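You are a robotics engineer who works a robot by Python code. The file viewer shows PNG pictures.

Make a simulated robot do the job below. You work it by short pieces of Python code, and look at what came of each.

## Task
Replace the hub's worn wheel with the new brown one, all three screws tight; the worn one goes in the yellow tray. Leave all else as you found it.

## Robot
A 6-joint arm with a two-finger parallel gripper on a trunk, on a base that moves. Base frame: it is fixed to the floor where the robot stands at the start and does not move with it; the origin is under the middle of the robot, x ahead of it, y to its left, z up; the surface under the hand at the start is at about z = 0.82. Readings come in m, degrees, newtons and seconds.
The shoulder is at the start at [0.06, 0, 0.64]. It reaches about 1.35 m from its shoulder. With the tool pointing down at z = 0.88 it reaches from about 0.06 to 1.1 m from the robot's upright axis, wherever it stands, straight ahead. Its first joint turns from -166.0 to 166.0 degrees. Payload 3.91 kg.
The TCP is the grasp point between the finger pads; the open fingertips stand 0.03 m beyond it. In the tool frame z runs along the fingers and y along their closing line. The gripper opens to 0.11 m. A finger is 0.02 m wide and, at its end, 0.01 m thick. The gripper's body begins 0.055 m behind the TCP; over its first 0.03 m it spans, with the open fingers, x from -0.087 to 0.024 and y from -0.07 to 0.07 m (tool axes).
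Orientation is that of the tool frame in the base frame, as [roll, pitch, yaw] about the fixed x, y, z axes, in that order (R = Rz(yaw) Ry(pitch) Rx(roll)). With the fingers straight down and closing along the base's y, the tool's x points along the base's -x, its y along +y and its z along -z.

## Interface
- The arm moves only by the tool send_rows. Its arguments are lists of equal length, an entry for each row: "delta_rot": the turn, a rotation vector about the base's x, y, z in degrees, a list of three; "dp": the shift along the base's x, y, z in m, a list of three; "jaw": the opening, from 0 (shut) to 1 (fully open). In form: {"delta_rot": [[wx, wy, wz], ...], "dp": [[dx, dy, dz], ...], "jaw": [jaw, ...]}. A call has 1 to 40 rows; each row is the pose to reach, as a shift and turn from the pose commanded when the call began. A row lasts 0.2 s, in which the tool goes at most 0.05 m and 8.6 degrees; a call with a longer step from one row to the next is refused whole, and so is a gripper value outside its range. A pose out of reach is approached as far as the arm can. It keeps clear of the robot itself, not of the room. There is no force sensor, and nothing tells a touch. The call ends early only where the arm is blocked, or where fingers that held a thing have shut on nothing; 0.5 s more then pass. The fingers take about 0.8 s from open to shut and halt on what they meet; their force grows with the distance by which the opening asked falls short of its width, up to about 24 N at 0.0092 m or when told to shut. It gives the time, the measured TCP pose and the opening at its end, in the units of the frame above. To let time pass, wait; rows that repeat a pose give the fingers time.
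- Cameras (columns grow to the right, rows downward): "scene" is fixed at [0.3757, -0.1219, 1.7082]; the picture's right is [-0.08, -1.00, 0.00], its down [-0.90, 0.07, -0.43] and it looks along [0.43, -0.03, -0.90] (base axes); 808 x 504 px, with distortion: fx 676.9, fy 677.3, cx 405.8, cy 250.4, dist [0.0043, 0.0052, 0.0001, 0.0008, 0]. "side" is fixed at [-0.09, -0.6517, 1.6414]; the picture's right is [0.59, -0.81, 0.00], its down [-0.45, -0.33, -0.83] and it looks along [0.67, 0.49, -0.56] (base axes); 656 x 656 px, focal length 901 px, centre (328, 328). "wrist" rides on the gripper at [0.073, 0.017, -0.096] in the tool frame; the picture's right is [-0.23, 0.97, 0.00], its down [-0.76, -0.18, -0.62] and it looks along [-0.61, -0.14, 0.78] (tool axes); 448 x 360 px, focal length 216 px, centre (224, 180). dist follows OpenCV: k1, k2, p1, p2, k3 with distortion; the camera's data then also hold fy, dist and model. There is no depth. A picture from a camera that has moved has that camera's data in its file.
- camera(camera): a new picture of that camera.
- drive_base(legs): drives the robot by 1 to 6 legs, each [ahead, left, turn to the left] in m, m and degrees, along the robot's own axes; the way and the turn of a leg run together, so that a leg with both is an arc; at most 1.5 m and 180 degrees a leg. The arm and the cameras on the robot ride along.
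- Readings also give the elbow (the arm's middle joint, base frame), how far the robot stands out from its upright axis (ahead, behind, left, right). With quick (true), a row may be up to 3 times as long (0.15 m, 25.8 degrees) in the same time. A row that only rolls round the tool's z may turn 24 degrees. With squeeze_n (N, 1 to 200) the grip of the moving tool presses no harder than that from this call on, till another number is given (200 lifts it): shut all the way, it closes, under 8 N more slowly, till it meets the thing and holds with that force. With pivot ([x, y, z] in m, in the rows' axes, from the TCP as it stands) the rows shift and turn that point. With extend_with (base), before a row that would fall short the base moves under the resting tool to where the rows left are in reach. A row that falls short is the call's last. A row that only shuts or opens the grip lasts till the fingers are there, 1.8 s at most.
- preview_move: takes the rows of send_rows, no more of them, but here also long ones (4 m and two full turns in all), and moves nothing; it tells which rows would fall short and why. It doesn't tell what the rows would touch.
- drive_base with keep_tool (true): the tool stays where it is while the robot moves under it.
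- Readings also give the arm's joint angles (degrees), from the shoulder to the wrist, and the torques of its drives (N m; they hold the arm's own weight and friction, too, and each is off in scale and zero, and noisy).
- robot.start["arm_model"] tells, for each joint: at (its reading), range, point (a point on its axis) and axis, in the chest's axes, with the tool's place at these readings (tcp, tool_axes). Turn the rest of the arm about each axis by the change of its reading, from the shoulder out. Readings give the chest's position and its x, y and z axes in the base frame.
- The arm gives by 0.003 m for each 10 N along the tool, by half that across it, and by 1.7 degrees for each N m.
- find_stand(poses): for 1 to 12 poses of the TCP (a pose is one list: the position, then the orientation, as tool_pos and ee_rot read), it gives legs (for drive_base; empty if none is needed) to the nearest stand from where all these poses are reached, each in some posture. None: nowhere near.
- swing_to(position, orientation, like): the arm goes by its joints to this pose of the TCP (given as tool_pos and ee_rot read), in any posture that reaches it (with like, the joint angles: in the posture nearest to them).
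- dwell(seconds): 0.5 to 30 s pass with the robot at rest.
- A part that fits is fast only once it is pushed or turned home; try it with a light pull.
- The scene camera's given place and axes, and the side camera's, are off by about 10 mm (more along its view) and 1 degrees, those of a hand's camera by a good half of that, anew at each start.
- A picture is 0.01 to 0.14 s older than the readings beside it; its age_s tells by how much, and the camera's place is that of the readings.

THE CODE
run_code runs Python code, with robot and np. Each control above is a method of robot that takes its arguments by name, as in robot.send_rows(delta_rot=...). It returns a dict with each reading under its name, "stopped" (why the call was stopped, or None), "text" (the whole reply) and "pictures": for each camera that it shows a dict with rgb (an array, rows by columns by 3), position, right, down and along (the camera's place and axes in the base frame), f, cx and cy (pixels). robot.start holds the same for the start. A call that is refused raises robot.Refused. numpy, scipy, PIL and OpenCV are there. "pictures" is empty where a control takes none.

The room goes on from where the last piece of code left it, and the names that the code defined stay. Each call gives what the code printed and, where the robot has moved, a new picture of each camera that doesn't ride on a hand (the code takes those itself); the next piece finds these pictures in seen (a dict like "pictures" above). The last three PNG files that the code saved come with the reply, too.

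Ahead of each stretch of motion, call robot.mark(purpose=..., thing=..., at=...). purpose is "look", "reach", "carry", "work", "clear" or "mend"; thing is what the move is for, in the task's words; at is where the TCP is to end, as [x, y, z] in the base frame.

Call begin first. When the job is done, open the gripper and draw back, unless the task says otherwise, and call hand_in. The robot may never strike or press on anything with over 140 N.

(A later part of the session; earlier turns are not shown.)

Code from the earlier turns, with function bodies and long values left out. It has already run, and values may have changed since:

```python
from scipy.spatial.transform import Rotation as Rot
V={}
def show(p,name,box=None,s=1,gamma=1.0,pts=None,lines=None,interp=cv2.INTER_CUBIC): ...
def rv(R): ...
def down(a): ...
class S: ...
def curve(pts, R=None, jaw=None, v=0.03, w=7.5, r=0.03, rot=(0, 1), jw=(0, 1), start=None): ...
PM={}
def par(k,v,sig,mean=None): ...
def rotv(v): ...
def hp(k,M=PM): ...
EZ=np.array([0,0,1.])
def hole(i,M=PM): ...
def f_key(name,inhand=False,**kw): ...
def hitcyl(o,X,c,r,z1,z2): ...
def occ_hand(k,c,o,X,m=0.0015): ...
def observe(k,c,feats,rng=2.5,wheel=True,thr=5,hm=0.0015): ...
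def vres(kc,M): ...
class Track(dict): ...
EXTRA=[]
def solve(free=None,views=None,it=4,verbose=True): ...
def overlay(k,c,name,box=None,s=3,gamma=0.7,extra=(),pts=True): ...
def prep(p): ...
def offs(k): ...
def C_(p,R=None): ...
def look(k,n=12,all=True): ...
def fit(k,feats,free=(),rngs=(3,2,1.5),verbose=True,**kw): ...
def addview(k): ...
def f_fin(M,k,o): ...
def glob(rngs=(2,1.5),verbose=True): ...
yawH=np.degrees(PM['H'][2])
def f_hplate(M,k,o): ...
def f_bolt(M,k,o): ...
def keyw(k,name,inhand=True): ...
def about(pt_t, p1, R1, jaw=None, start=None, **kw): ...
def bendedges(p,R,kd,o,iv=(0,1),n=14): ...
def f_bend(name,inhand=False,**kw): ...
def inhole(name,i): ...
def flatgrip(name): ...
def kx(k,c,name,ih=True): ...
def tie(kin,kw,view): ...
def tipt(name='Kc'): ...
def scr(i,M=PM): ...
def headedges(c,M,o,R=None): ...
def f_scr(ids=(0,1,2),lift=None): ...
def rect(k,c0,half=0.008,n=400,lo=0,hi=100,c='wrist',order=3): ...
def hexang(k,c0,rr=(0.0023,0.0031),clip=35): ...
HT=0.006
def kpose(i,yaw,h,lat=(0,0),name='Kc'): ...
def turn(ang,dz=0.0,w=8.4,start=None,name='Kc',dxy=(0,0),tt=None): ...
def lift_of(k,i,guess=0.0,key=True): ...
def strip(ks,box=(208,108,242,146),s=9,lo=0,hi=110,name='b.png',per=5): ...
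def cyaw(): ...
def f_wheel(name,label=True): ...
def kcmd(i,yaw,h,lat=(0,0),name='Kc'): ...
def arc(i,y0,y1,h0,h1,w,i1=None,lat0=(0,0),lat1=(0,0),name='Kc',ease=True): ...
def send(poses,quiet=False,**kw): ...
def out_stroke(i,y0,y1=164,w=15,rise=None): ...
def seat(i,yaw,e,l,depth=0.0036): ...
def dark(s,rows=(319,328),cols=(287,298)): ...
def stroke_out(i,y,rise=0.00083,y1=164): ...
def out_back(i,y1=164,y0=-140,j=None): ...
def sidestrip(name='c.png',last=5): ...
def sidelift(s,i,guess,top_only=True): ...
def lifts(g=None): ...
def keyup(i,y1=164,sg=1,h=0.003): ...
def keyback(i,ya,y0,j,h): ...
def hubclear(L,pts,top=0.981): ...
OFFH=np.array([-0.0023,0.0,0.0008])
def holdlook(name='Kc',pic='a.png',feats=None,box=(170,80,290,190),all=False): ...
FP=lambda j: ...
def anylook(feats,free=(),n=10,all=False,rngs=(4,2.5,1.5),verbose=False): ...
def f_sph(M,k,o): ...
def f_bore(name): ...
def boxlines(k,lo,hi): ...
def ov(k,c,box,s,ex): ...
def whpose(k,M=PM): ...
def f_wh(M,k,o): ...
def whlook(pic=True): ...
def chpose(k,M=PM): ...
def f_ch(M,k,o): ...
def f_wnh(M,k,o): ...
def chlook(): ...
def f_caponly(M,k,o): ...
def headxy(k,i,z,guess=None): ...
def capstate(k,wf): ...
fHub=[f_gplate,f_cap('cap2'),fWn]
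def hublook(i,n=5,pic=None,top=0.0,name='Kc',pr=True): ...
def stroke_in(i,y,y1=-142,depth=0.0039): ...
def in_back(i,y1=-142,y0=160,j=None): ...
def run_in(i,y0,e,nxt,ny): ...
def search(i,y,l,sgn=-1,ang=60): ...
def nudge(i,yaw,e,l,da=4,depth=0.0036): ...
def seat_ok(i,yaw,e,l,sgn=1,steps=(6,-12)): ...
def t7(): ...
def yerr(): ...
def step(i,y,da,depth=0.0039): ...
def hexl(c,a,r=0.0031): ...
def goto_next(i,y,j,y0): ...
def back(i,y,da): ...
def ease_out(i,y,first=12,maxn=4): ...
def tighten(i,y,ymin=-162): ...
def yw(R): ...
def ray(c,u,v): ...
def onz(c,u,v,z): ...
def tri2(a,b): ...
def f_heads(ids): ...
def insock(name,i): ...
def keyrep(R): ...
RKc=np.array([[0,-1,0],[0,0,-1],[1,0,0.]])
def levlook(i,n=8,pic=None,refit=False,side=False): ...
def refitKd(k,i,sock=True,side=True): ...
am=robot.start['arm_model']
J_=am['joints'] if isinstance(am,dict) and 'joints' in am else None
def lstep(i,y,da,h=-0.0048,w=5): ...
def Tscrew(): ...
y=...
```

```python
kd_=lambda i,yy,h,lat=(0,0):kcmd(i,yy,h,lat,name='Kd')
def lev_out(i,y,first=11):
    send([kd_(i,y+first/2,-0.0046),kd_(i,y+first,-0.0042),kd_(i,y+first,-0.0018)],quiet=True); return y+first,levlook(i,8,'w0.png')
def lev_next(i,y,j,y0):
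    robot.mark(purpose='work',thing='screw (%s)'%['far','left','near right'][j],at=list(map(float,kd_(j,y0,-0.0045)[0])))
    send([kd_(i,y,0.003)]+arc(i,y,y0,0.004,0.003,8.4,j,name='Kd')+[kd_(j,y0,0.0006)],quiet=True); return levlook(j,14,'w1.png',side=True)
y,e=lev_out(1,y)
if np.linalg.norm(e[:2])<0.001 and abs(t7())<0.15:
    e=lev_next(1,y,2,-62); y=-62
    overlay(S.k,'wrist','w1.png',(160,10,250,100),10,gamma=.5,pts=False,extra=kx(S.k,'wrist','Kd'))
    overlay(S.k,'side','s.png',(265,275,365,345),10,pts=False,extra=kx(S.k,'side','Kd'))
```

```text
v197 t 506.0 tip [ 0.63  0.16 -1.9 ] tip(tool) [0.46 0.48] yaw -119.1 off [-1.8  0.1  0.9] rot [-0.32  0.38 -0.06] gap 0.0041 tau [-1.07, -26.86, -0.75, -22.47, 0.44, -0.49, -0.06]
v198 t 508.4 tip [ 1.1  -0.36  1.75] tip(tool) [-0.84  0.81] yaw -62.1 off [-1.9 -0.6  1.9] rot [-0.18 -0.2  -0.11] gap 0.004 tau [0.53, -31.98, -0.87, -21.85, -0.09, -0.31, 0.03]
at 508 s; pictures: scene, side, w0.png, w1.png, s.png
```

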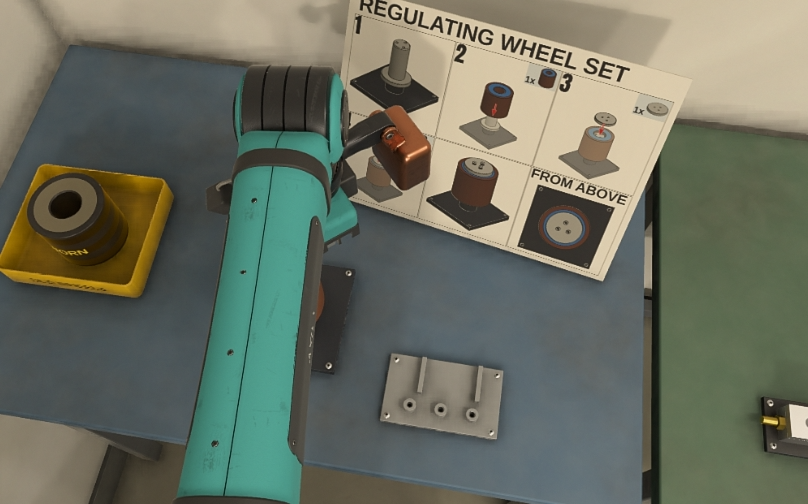

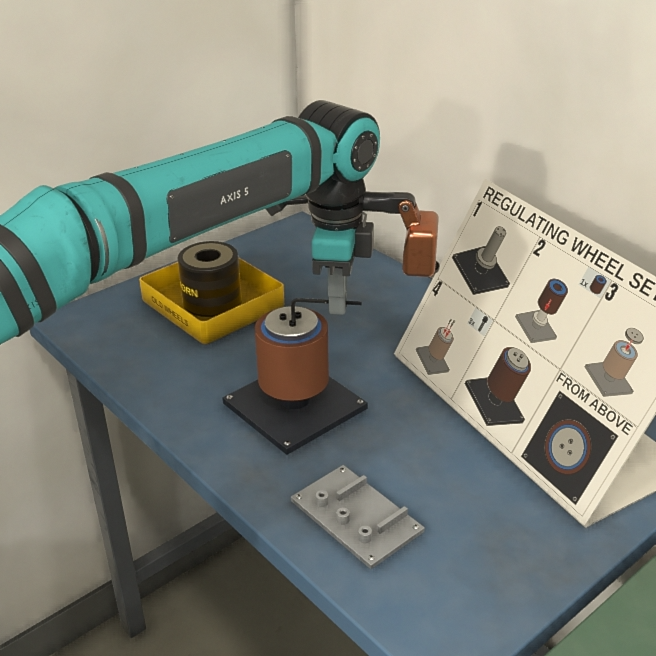

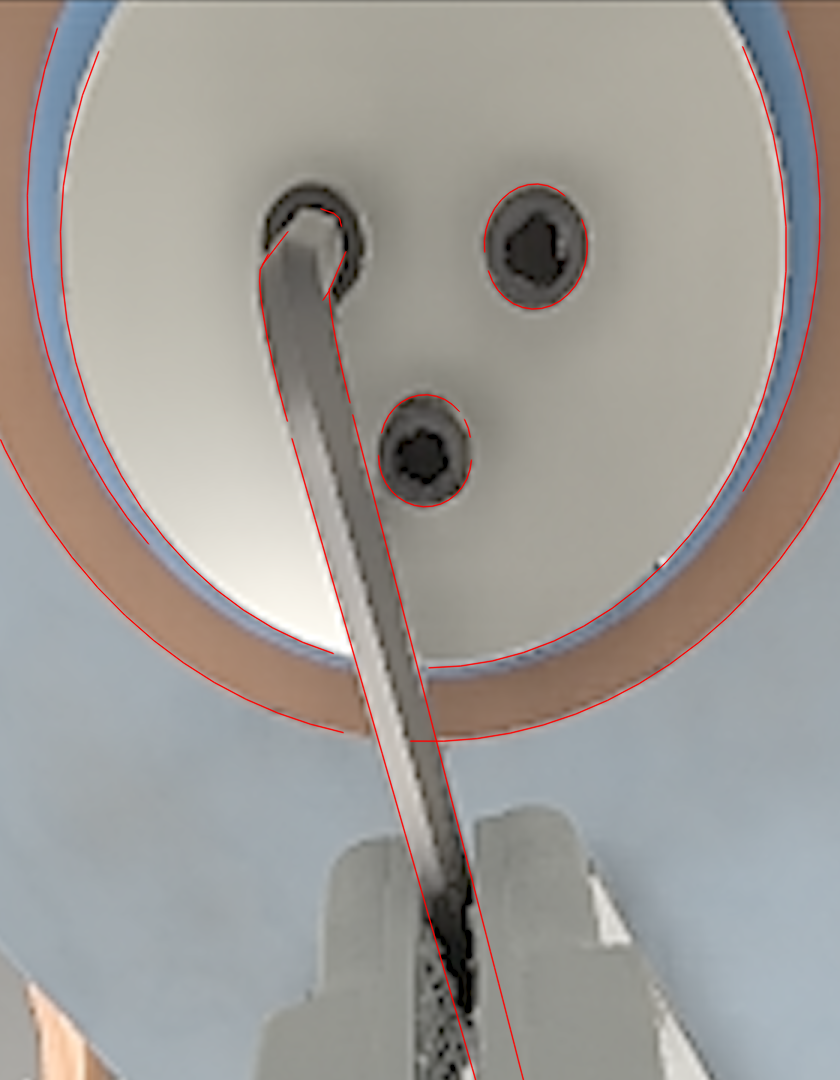

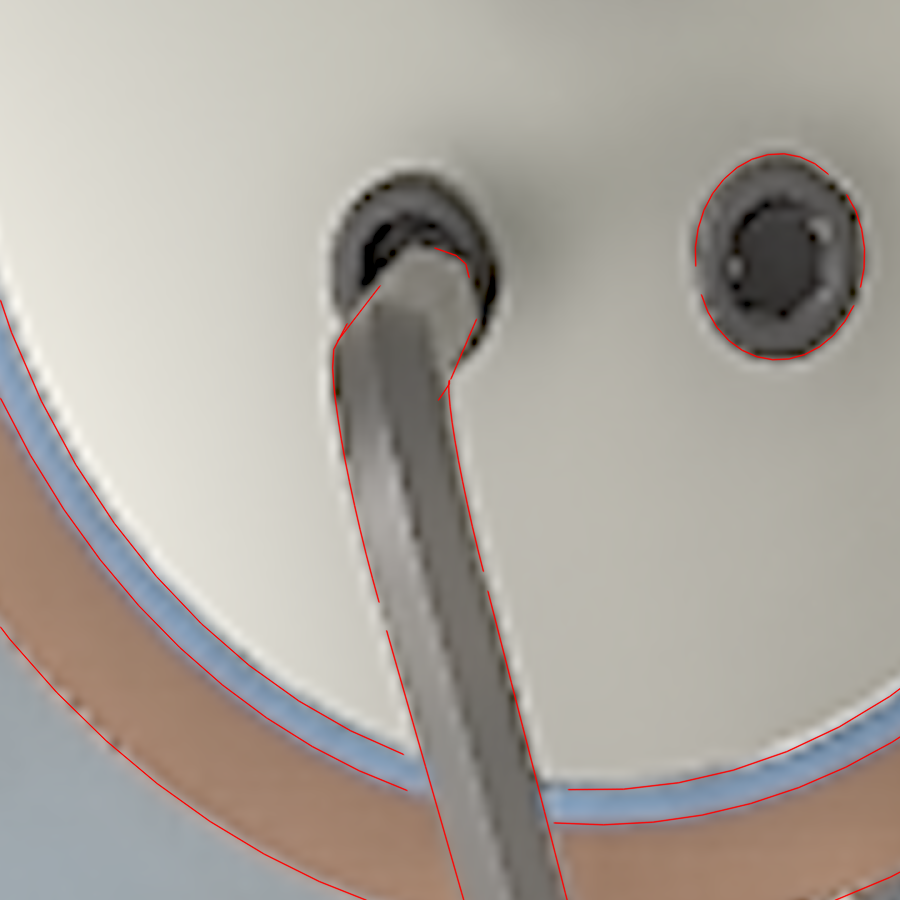

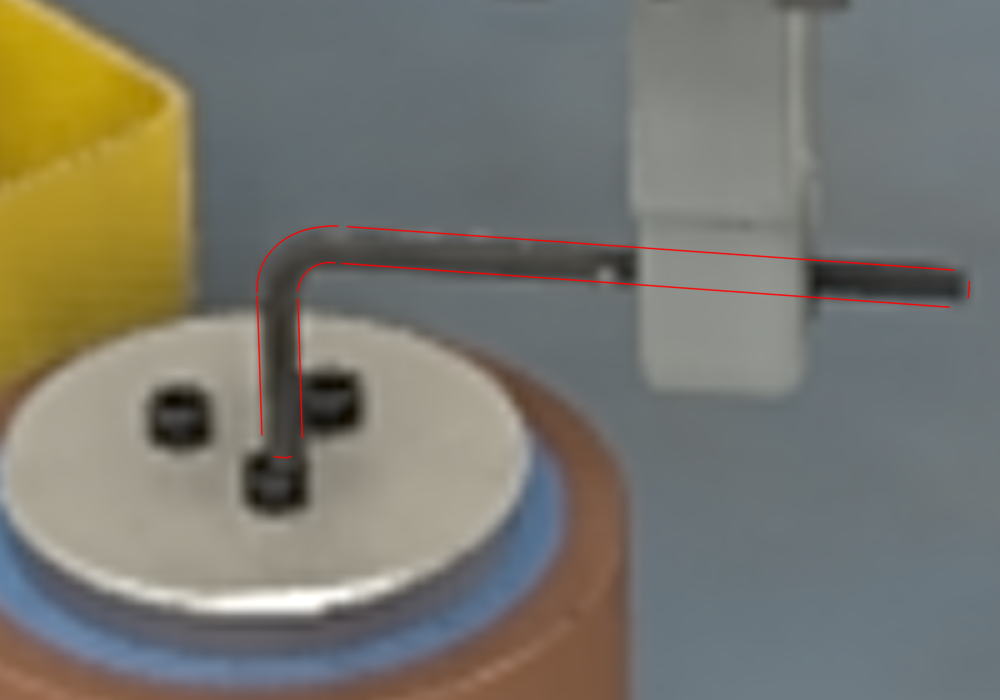

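```python
Kd0=PM['Kd'].copy()
def refit2(k,i):
    par('Kd',PM['Kd'],[.0005,.0001,.001,.012,.012,.012])
    def ex(M):
        p,R=M['Kd'][:3],rotv(M['Kd'][3:]); g=p+R[:,1]*p[0]; return np.array([R[1,0]/0.003,R[1,1]/0.002,(g[2]-0.0187)/0.0004])
    EXTRA.append(ex)
    D={'wrist':fHub+[f_heads([j for j in range(3) if j!=i]),f_key('Kd',True,la=(0.05,.45),sa_=None,ends=(False,False)),f_bend('Kd',True,iv=(.3,1))],'side':[f_key('Kd',True,la=(0,1),sa_=(0,.3),ends=(True,False)),f_bend('Kd',True)]}
    try: fit(k,D,['Kd'],rngs=(1.5,1.2),verbose=False)
    finally: EXTRA.clear()
    p,R=hp(k); e=p+R@tipt('Kd')-scr(i)-EZ*HT; print('tipt',np.round(tipt('Kd')*1000,2),'tilt',np.round(rv(rotv(PM['Kd'][3:])@RKc.T),2),'tip',np.round(e*1000,2)); return e
e=refit2(S.k,2)
def lev_seat(i,y,e,g=0.75):
    c=-np.r_[e[:2],0]*g; p0=S.p+c
    send([(p0-EZ*max(0,e[2]-0.0012),S.R,0.0),(p0-EZ*(e[2]+0.0003),S.R,0.0),(p0-EZ*(e[2]+0.0022),S.R,0.0)],quiet=True)
    e=levlook(i,12,None,side=True); e=refit2(S.k,i)
    overlay(S.k,'wrist','w1.png',(160,10,250,100),10,gamma=.5,pts=False,extra=kx(S.k,'wrist','Kd'))
    overlay(S.k,'side','s.png',(265,275,365,345),10,pts=False,extra=kx(S.k,'side','Kd')); return e
e=lev_seat(2,y,e)
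```

```text
tipt [60.5  -0.19 51.87] tilt [-0.01 -0.32 -0.16] tip [ 1.33 -0.87  0.72]
v199 t 509.3 tip [ 0.49 -0.04 -2.99] tip(tool) [-0.25  0.41] yaw -62.2 off [-1.7 -0.5  1. ] rot [-0.18 -0.17 -0.17] gap 0.004 tau [0.56, -32.08, -0.69, -21.82, -0.17, -0.39, -0.05]
tipt [60.63 -0.25 51.94] tilt [-0.02 -0.35 -0.18] tip [ 0.39  0.04 -3.14]
at 509 s; pictures: scene, side, w1.png, s.png
```

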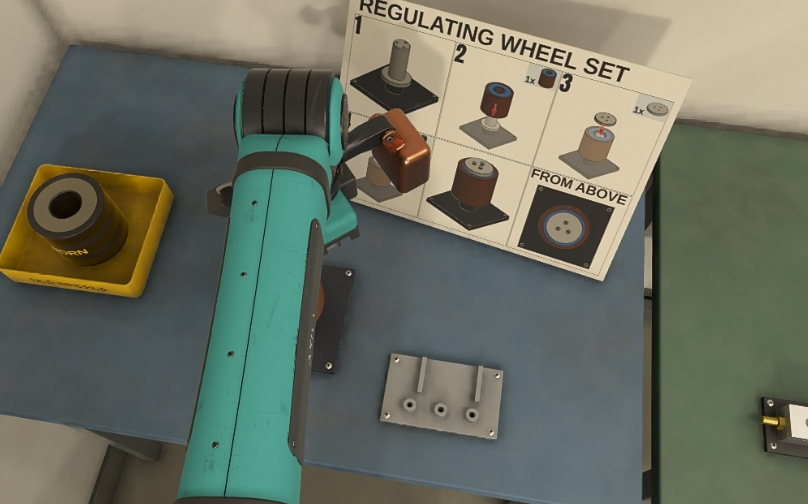

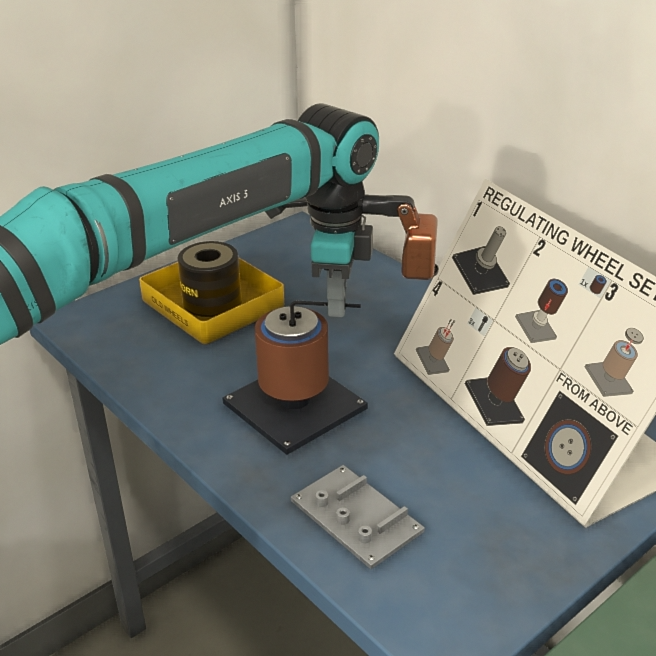

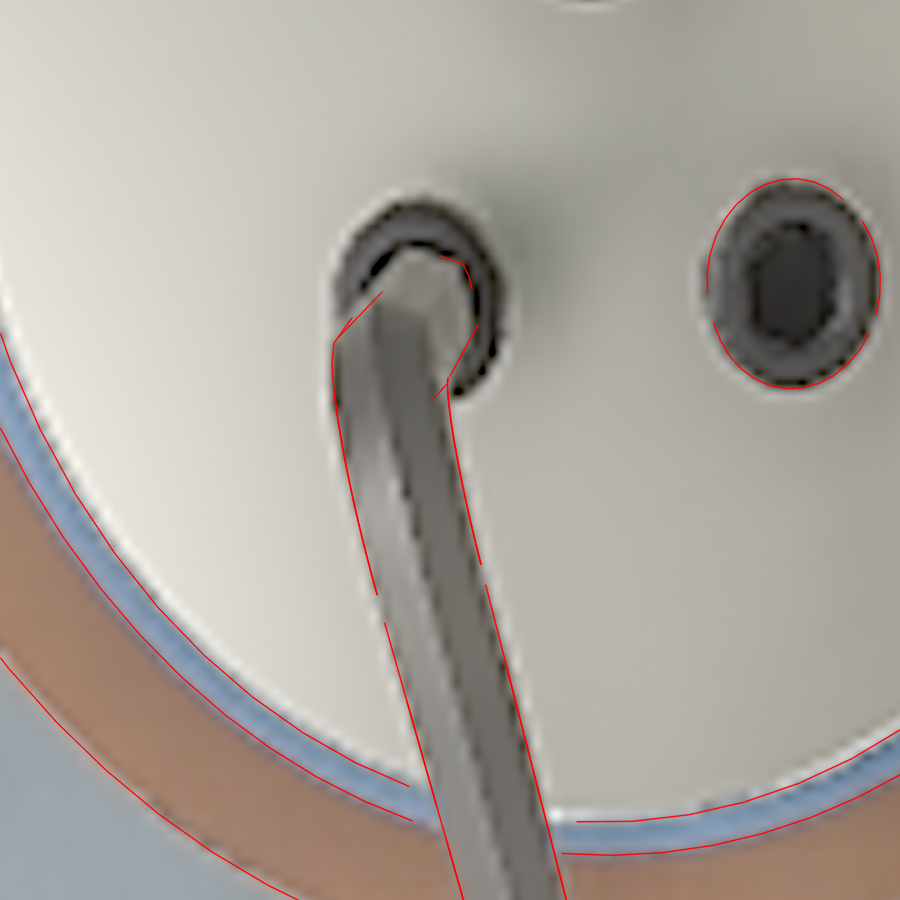

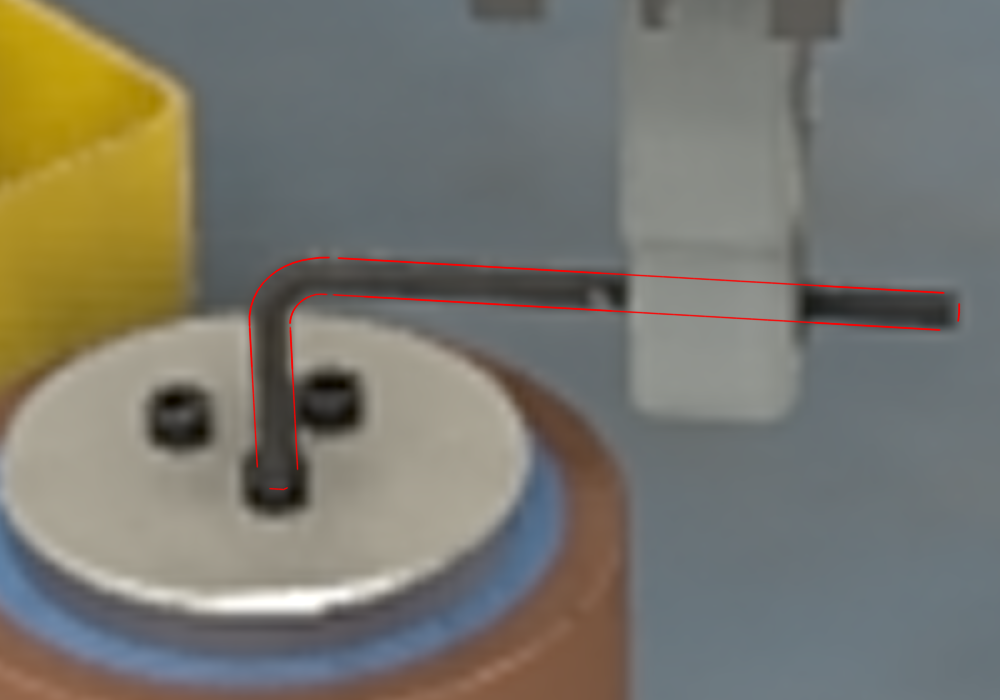

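```python
def lev_turn(i,y,das):
    lat=(-0.0005,0)
    for n,da in enumerate(das):
        L=([kd_(i,y-1,-0.0045,lat)] if n==0 else [])+arc(i,y,y-da,-0.0045,-0.0045,5,lat0=lat,lat1=lat,name='Kd',ease=False)
        send(L,quiet=True); y-=da; e=levlook(i,8,'w1.png'); T=Tscrew()
        if np.linalg.norm(e[:2])>0.0035 or T>1.08 or S.rd['finger_gap']>0.0054 or T<0.35: break
    return y
y=lev_turn(2,y,(45,23))
print([(hexang(S.k,scr(j)+EZ*HT),hexang(S.k,scr(j)+EZ*HT,clip=60)) for j in (0,1)])
```

```text
v200 t 511.8 tip [ 0.91 -0.37 -3.9 ] tip(tool) [-0.1   0.96] yaw -106.2 off [-0.7 -0.9  1.1] rot [-0.05 -0.2   0.78] gap 0.0041 tau [0.81, -30.51, -0.35, -20.0, -0.24, 1.79, 0.16]
  F -7.6 -0.9 T 0.63
v201 t 513.3 tip [ 1.14 -1.38 -4.56] tip(tool) [-0.34  1.71] yaw -129.1 off [-0.6 -2.   0.6] rot [-0.38 -0.29  0.93] gap 0.0045 tau [-0.16, -28.09, -0.15, -18.46, 0.09, 2.64, 0.4]
  F -10.9 0.4 T 0.97
[((np.float64(-13.5), np.float64(0.54)), (np.float64(-14.1), np.float64(0.49))), ((np.float64(2.6), np.float64(0.87)), (np.float64(-0.1), np.float64(1.08)))]
at 513 s; pictures: scene, side, w1.png
```

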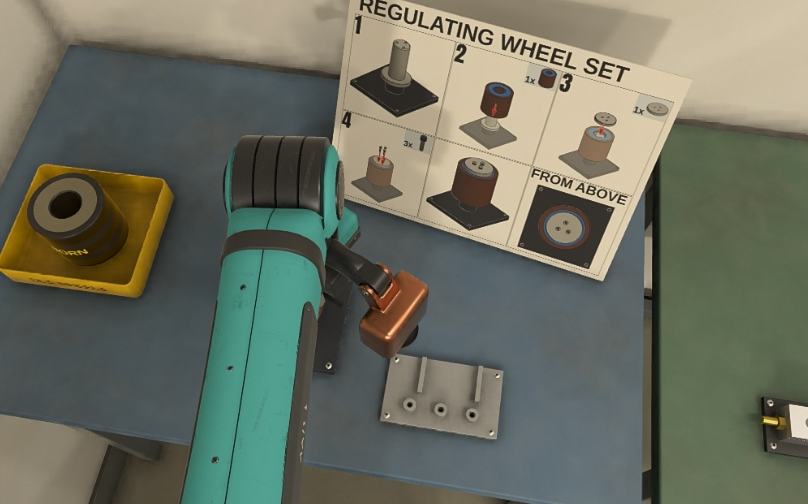

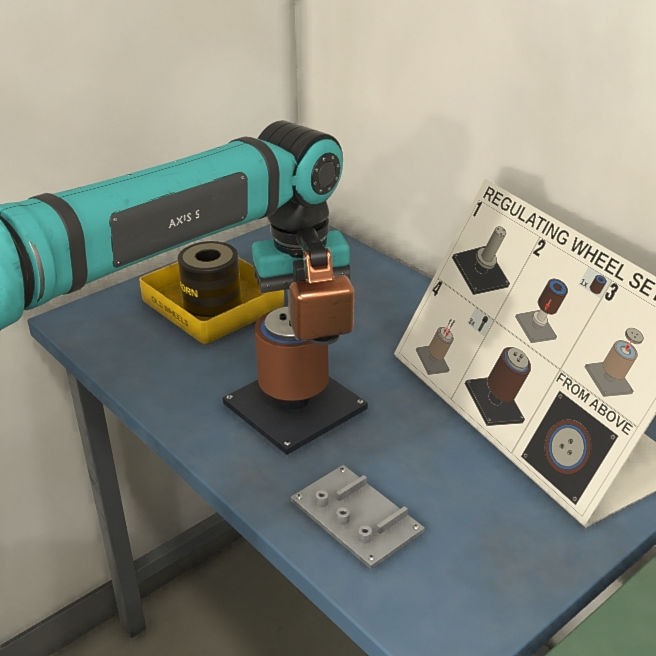

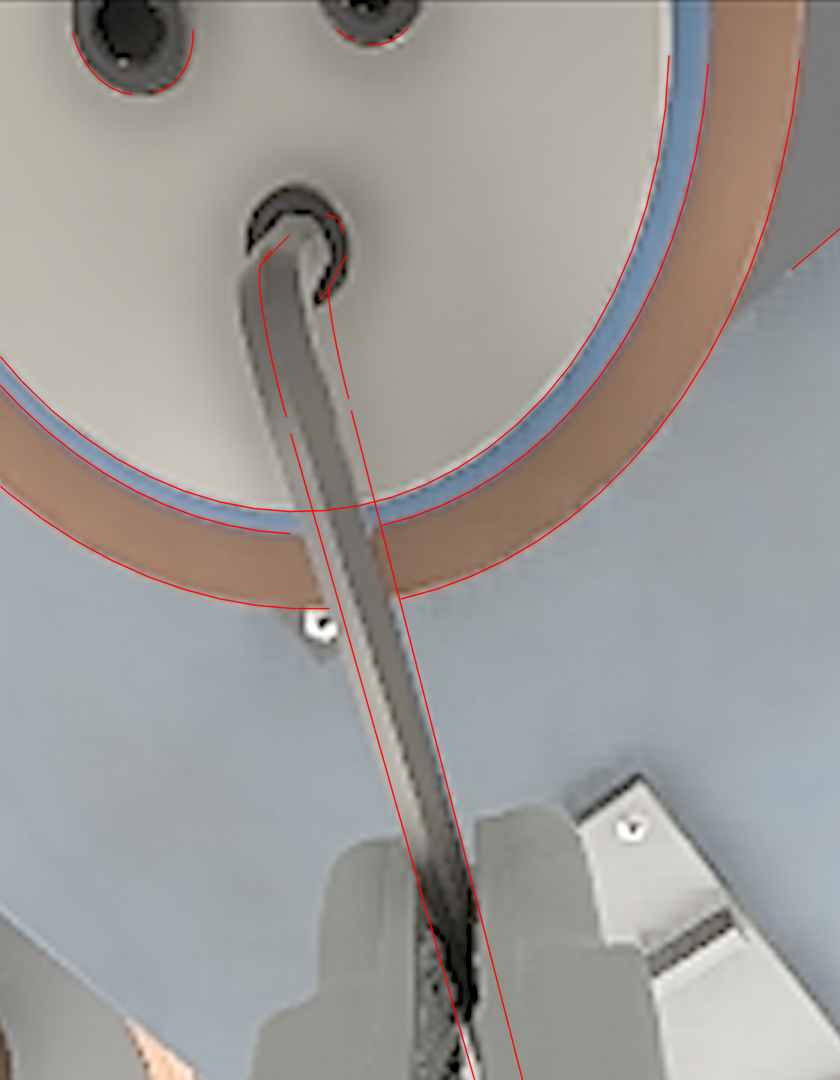

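```python
y,e=lev_out(2,y)
if np.linalg.norm(e[:2])<0.0012 and abs(t7())<0.15:
    e=lev_next(2,y,0,-65); y=-65
    e=refit2(S.k,0)
    e=lev_seat(0,y,e)
```

```text
v202 t 514.4 tip [-0.23 -0.97 -0.82] tip(tool) [-0.96  0.27] yaw -119.1 off [-2.7 -1.2  1.7] rot [-0.12  0.27 -0.06] gap 0.0043 tau [0.66, -25.78, -0.91, -21.75, -0.16, -0.1, -0.03]
v203 t 516.7 tip [-0.86 -0.02  1.91] tip(tool) [ 0.35 -0.78] yaw -65.0 off [-3.6 -0.3  1.9] rot [-0.04 -0.08  0.03] gap 0.0043 tau [0.82, -33.93, -0.31, -21.47, -0.03, -0.33, -0.04]
tipt [60.69 -0.14 51.41] tilt [-0.05 -0.   -0.15] tip [-0.78  0.07  2.45]
v204 t 517.7 tip [ 0.1  -0.54 -1.55] tip(tool) [-0.53 -0.14] yaw -65.0 off [-3.2 -0.9  2.4] rot [ 0.04 -0.03  0.04] gap 0.0043 tau [0.17, -32.57, -0.67, -22.16, -0.21, -0.53, 0.05]
tipt [60.83 -0.16 51.07] tilt [-0.04  0.21 -0.15] tip [ 0.03 -0.43 -1.24]
at 518 s; pictures: scene, side, w0.png, w1.png, s.png
```

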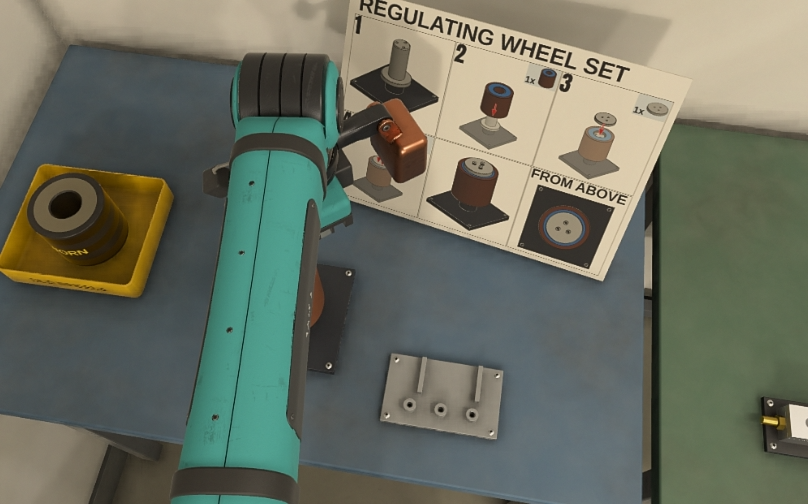

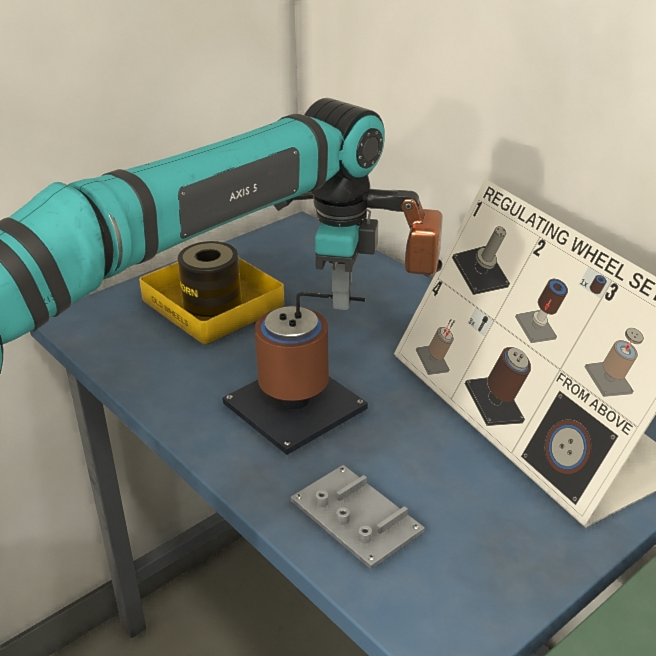

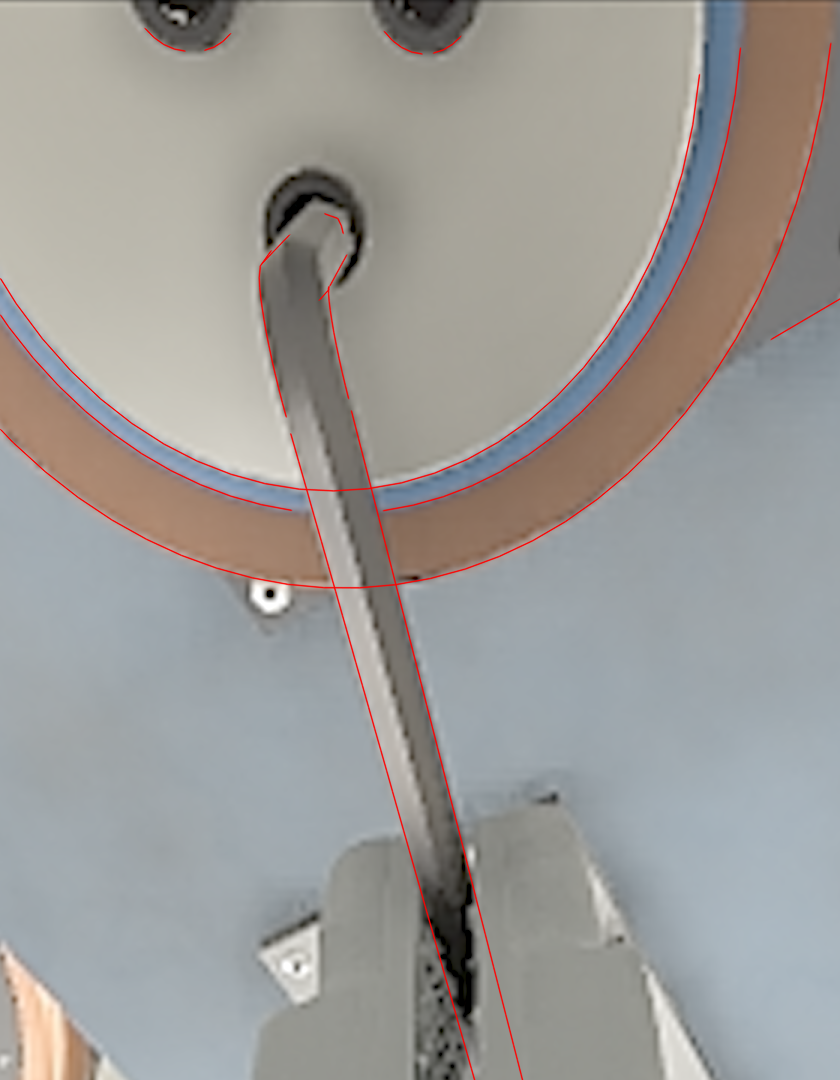

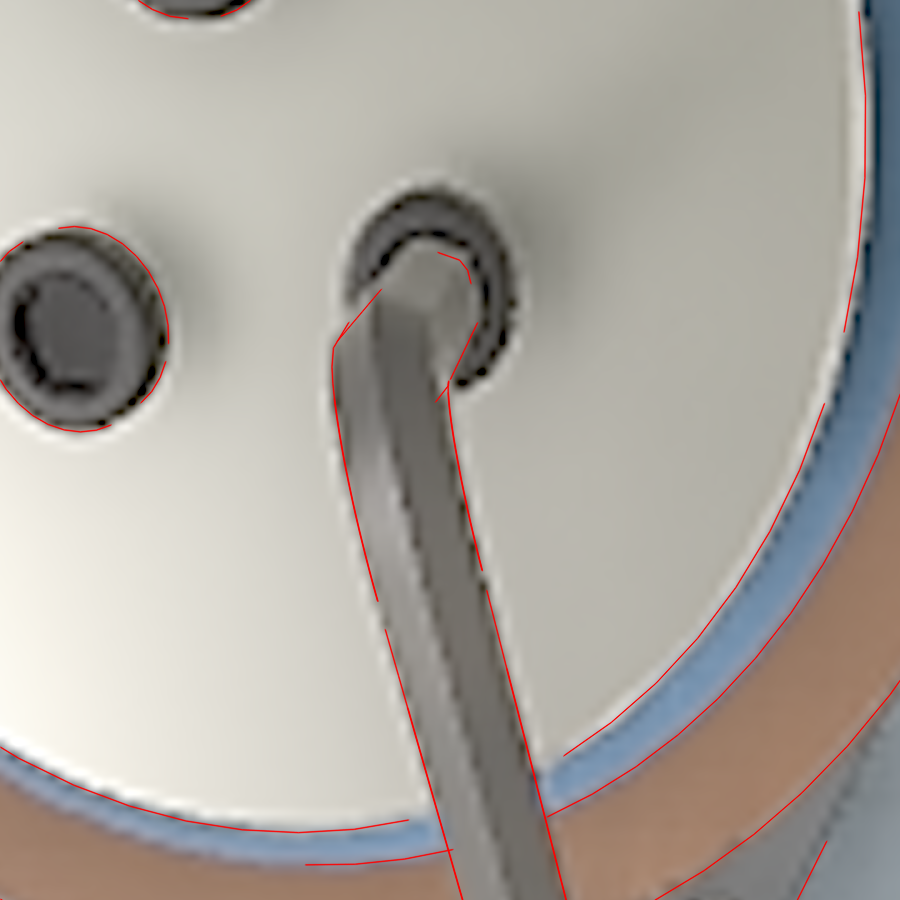

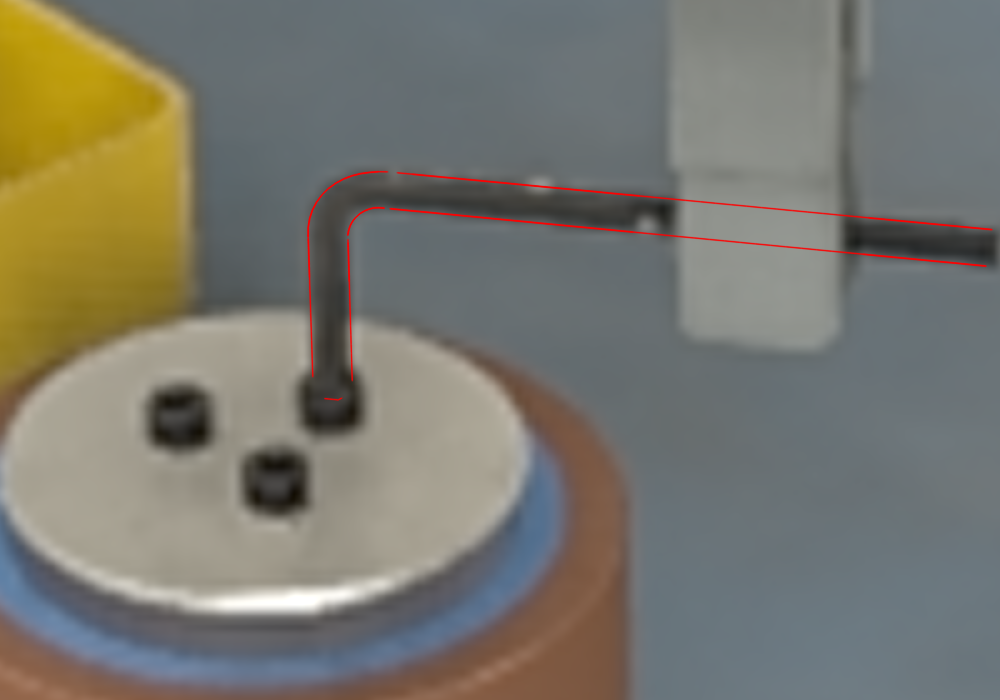

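```python
send([(S.p+[0.0001,0.0003,-0.001],S.R,0.0),(S.p+[0.0001,0.0003,-0.0018],S.R,0.0)],quiet=True)
e=levlook(0,12,None,side=True); e=refit2(S.k,0)
overlay(S.k,'wrist','w1.png',(160,10,250,100),10,gamma=.5,pts=False,extra=kx(S.k,'wrist','Kd'))
overlay(S.k,'side','s.png',(270,275,370,345),10,pts=False,extra=kx(S.k,'side','Kd'))
print((S.p-kd_(0,y,0)[0])*1000)
```

```text
v205 t 518.3 tip [ 0.95 -0.08 -3.94] tip(tool) [-0.48  0.83] yaw -64.9 off [-2.3 -0.9  1.5] rot [ 0.02 -0.01  0.1 ] gap 0.0043 tau [0.91, -33.12, -0.63, -21.03, 0.12, -0.34, -0.01]
tipt [60.99 -0.3  50.71] tilt [-0.02  0.56 -0.22] tip [ 0.76 -0.   -3.59]
[ 0.4849  0.5489 -4.616 ]
at 518 s; pictures: scene, side, w1.png, s.png
```

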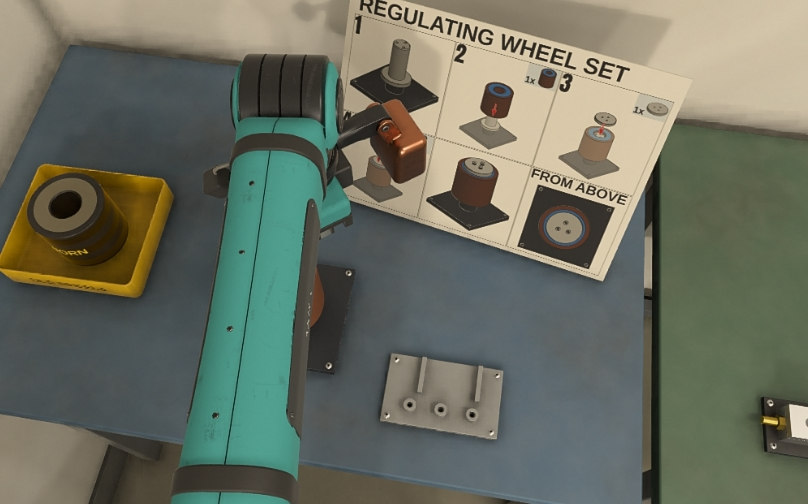

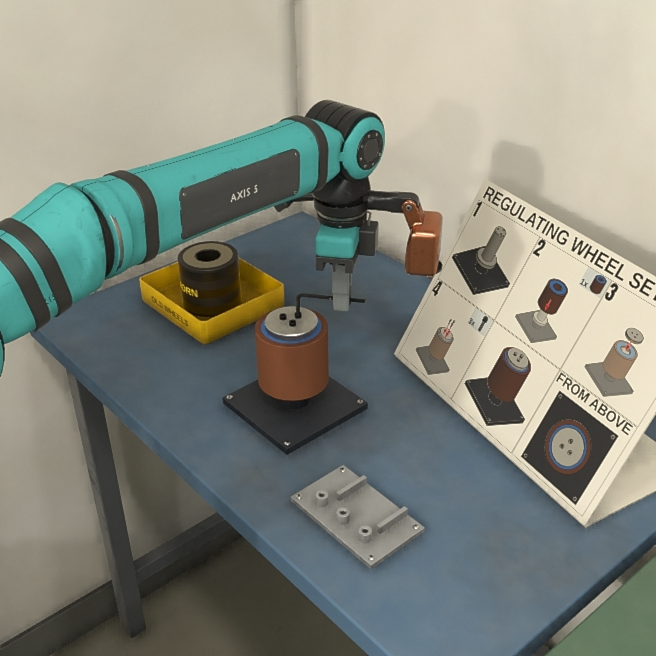

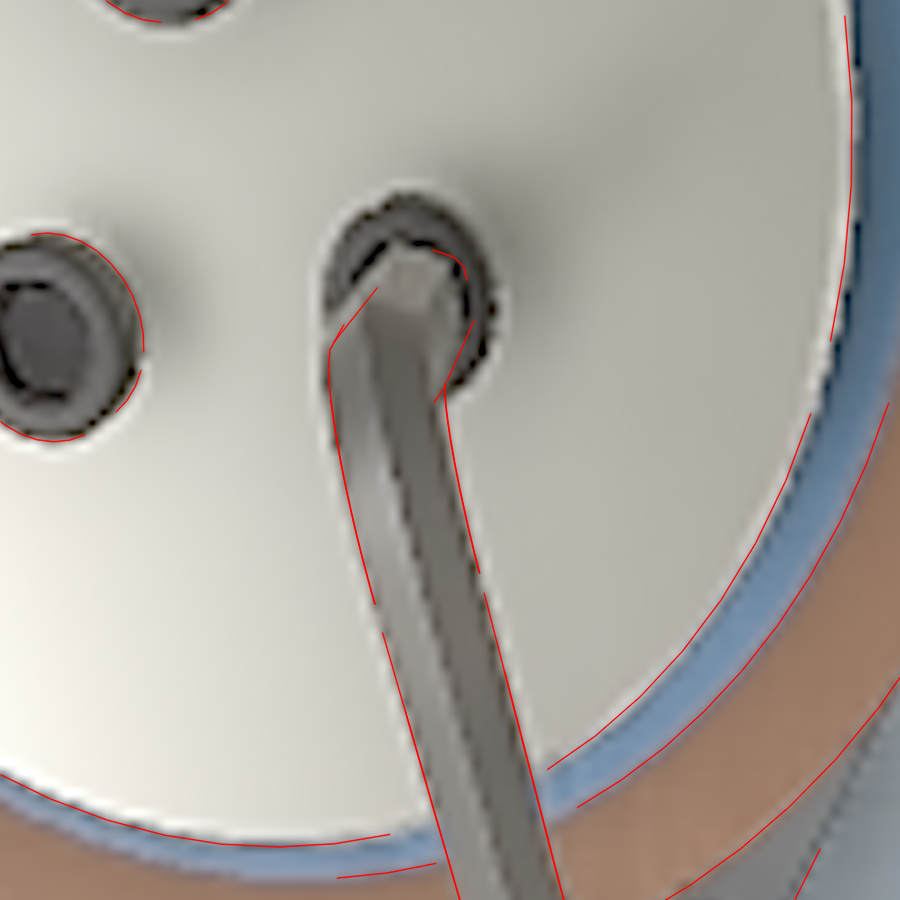

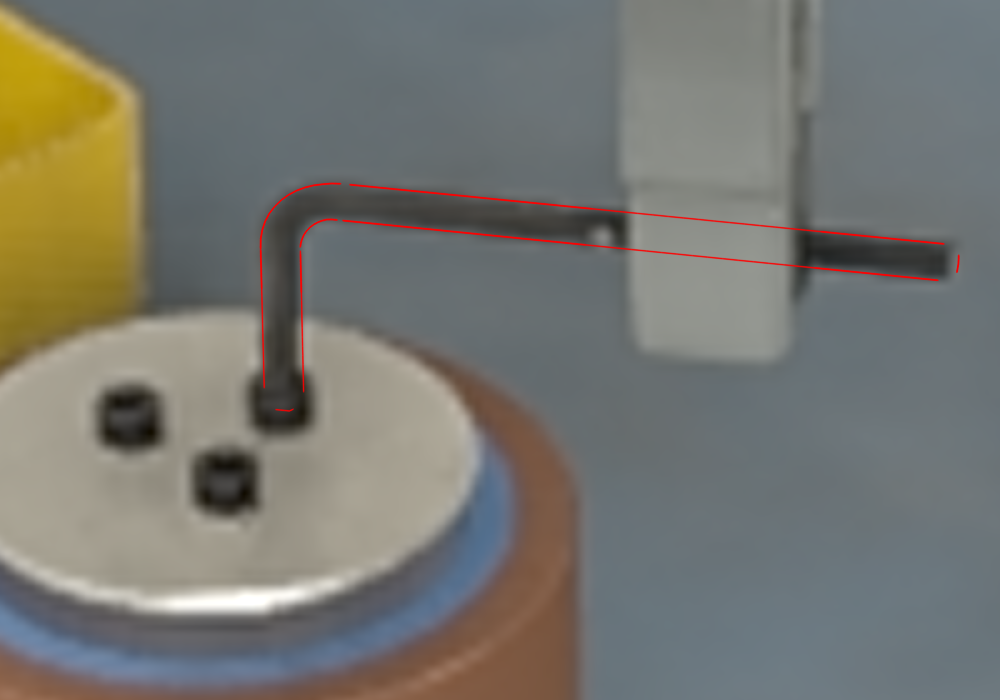

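```python
y=lev_turn(0,y,(45,20))
```

```text
v206 t 520.8 tip [ 1.24 -0.66 -3.33] tip(tool) [-0.2   1.38] yaw -109.6 off [-0.8 -1.   1.8] rot [-0.22 -0.26  0.41] gap 0.0044 tau [2.11, -30.42, -0.9, -18.76, -0.36, 1.64, 0.31]
  F -7.0 -1.4 T 0.73
v207 t 522.0 tip [ 1.57 -1.41 -3.12] tip(tool) [-0.1   2.08] yaw -129.2 off [-0.3 -2.   1.9] rot [-0.35 -0.33  0.82] gap 0.0043 tau [-1.39, -27.93, -0.41, -18.31, 0.78, 1.84, 0.4]
  F -7.8 3.0 T 0.93
at 522 s; pictures: scene, side, w1.png
```

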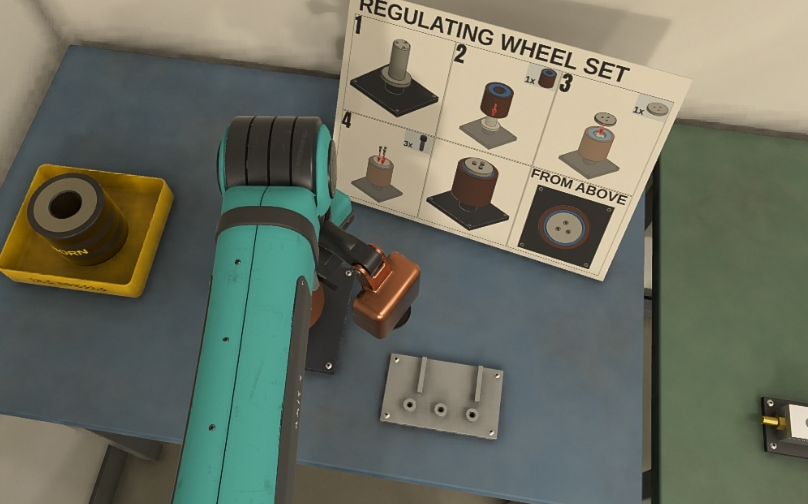

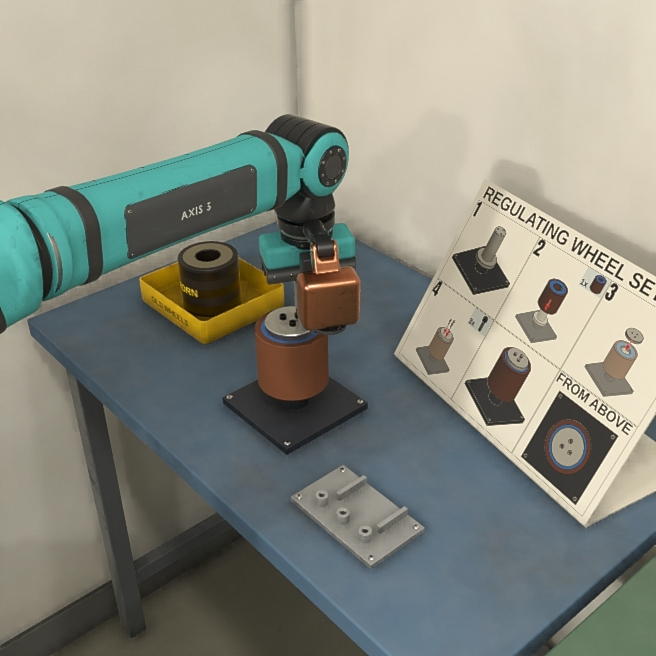

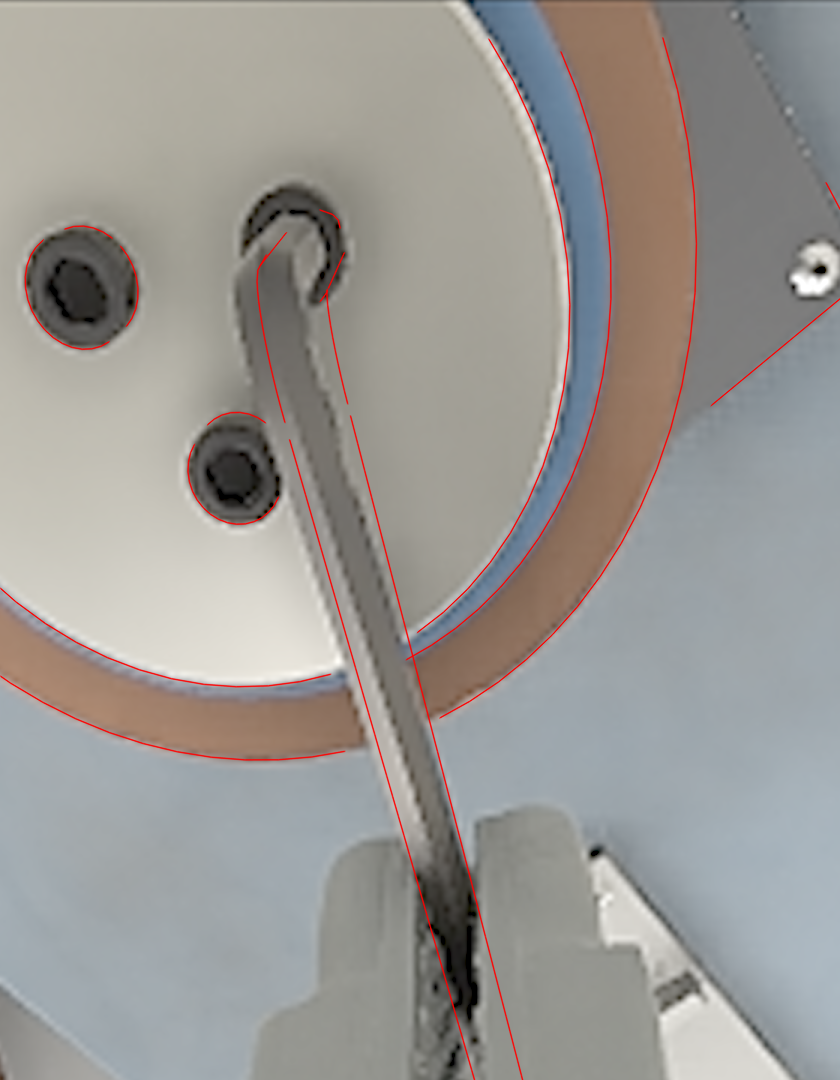

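```python
for n,(p,R,j,r) in enumerate(S.log[:12]): print(n,r['clock'],np.round(p,4),np.round(Rot.from_matrix(R).as_euler('xyz',degrees=True),1),round(j,3),r['finger_gap'],r['joint angles'])
KPd=[tipt('Kd'),[0.06,0,0.02],[0.03,0,0.021],[-0.032,0,0.021],[-0.12,-0.035,-0.035],[-0.12,0.035,-0.035],[-0.087,0.07,-0.055],[0.024,0.07,-0.055],[0.024,-0.07,-0.055],[0.1,0.04,-0.085]]+FP(0.04)
Rk=down(yawH); pk=hole(2)+EZ*0.003-Rk@tipt('Kd')
st=kd_(0,y+11,0.006)
tp=tipt('Kd'); t0=st[0]+st[1]@tp; t1=hole(2)+EZ*0.003-OFFH
Lt=curve([t0+[-0.012,-0.015,0.010],t0+[-0.09,-0.115,0.012],t1+EZ*0.035,t1],np.array([0,0,yawH-(y+11)]),v=0.025,w=7.5,r=0.06,rot=(0.1,.88),start=(t0,st[1],0.0))
Lk=[(p-R@tp,R,j) for p,R,j in Lt]
print(len(Lk),hubclear(Lk,KPd,0.976),[round(hubclear([l],KPd,0.976),3) for l in Lk])
nb=np.array([0.917,-0.40]); print('board',[ (round(float(min((np.array([0.9,-0.05])-(p+R@np.array(q))[:2])@nb for q in KPd)),3),round(p[2],2)) for p,R,j in Lk])
print(max(np.linalg.norm(a[0]-b[0]) for a,b in zip(Lk[:-1],Lk[1:])))
show(V['v0']['scene'],'c0.png',(365,335,520,455),6); show(V['v0']['side'],'s0.png',(280,450,440,575),6)
```

```text
0 2.5 [ 0.5704 -0.0687  1.0136] [-165.     5.3 -141.5] 0.6 0.066 [4.9, -13.1, 0.0, 109.4, -7.7, 69.8, -40.7]
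1 4.3 [ 0.5483 -0.1903  0.8972] [-150.     0.  -102.9] 0.2 0.0225 [23.6, -15.5, 0.0, 125.6, 8.1, 40.6, -105.4]
2 6.0 [ 0.5616 -0.2133  0.8692] [-150.     0.  -102.8] 0.114 0.0139 [25.7, -12.1, 0.0, 126.1, 10.4, 37.2, -109.4]
3 7.3 [ 0.5649 -0.2141  0.864 ] [-149.9    0.1 -102.6] 0.0 0.0045 [25.8, -11.6, 0.0, 126.3, 11.5, 36.2, -110.8]
4 11.5 [ 0.573  -0.2172  0.8939] [119.9  -0.1 166.6] 0.0 0.0045 [39.9, 5.8, 0.0, 113.2, 51.2, 95.4, -38.2]
5 12.2 [ 0.5713 -0.217   0.8869] [119.9  -0.1 166.6] 0.0 0.0045 [39.9, 6.1, 0.0, 113.7, 51.1, 94.9, -38.8]
6 13.0 [ 0.57   -0.2172  0.8863] [119.9  -0.1 166.6] 0.0 0.0045 [40.1, 6.0, 0.0, 113.8, 51.0, 94.9, -39.0]
7 14.4 [ 0.5704 -0.217   0.8823] [119.9  -0.1 166.6] 0.0 0.0045 [39.8, 6.3, 0.0, 114.0, 51.0, 94.6, -39.2]
8 15.8 [ 0.5701 -0.2172  0.8728] [119.9  -0.1 166.6] 0.0 0.0045 [39.9, 6.6, 0.0, 114.6, 51.0, 93.9, -40.0]
9 18.5 [ 0.5632 -0.1939  0.8881] [179.9  -0.  166.9] 0.135 0.0145 [21.2, -4.2, 0.0, 113.6, 0.2, 70.3, -8.3]
10 20.3 [ 0.5655 -0.1935  0.8747] [-178.9   -5.8  166.5] 0.0 0.0046 [20.3, -1.7, 0.0, 112.7, -1.9, 74.5, -6.5]
11 25.3 [ 0.6766 -0.0458  1.0338] [179.9  -0.1  59.9] 0.0 0.0046 [4.3, 1.5, 0.0, 92.3, 0.1, 85.7, 115.9]
18 0.011234517894699425 [np.float64(0.011), np.float64(0.015), np.float64(0.016), np.float64(0.016), np.float64(0.033), np.float64(0.05), np.float64(0.068), np.float64(0.085), np.float64(0.101), np.float64(0.093), np.float64(0.081), np.float64(0.083), np.float64(0.086), np.float64(0.091), np.float64(0.098), np.float64(0.103), np.float64(0.107), np.float64(0.107)]
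board [(0.125, np.float64(1.04)), (0.13, np.float64(1.04)), (0.123, np.float64(1.04)), (0.11, np.float64(1.04)), (0.098, np.float64(1.04)), (0.088, np.float64(1.04)), (0.08, np.float64(1.04)), (0.075, np.float64(1.03)), (0.071, np.float64(1.02)), (0.065, np.float64(1.01)), (0.061, np.float64(1.0)), (0.061, np.float64(0.99)), (0.063, np.float64(0.97)), (0.069, np.float64(0.96)), (0.073, np.float64(0.95)), (0.075, np.float64(0.93)), (0.077, np.float64(0.91)), (0.077, np.float64(0.9))]
0.024541544901697073
at 522 s; pictures: c0.png, s0.png
```

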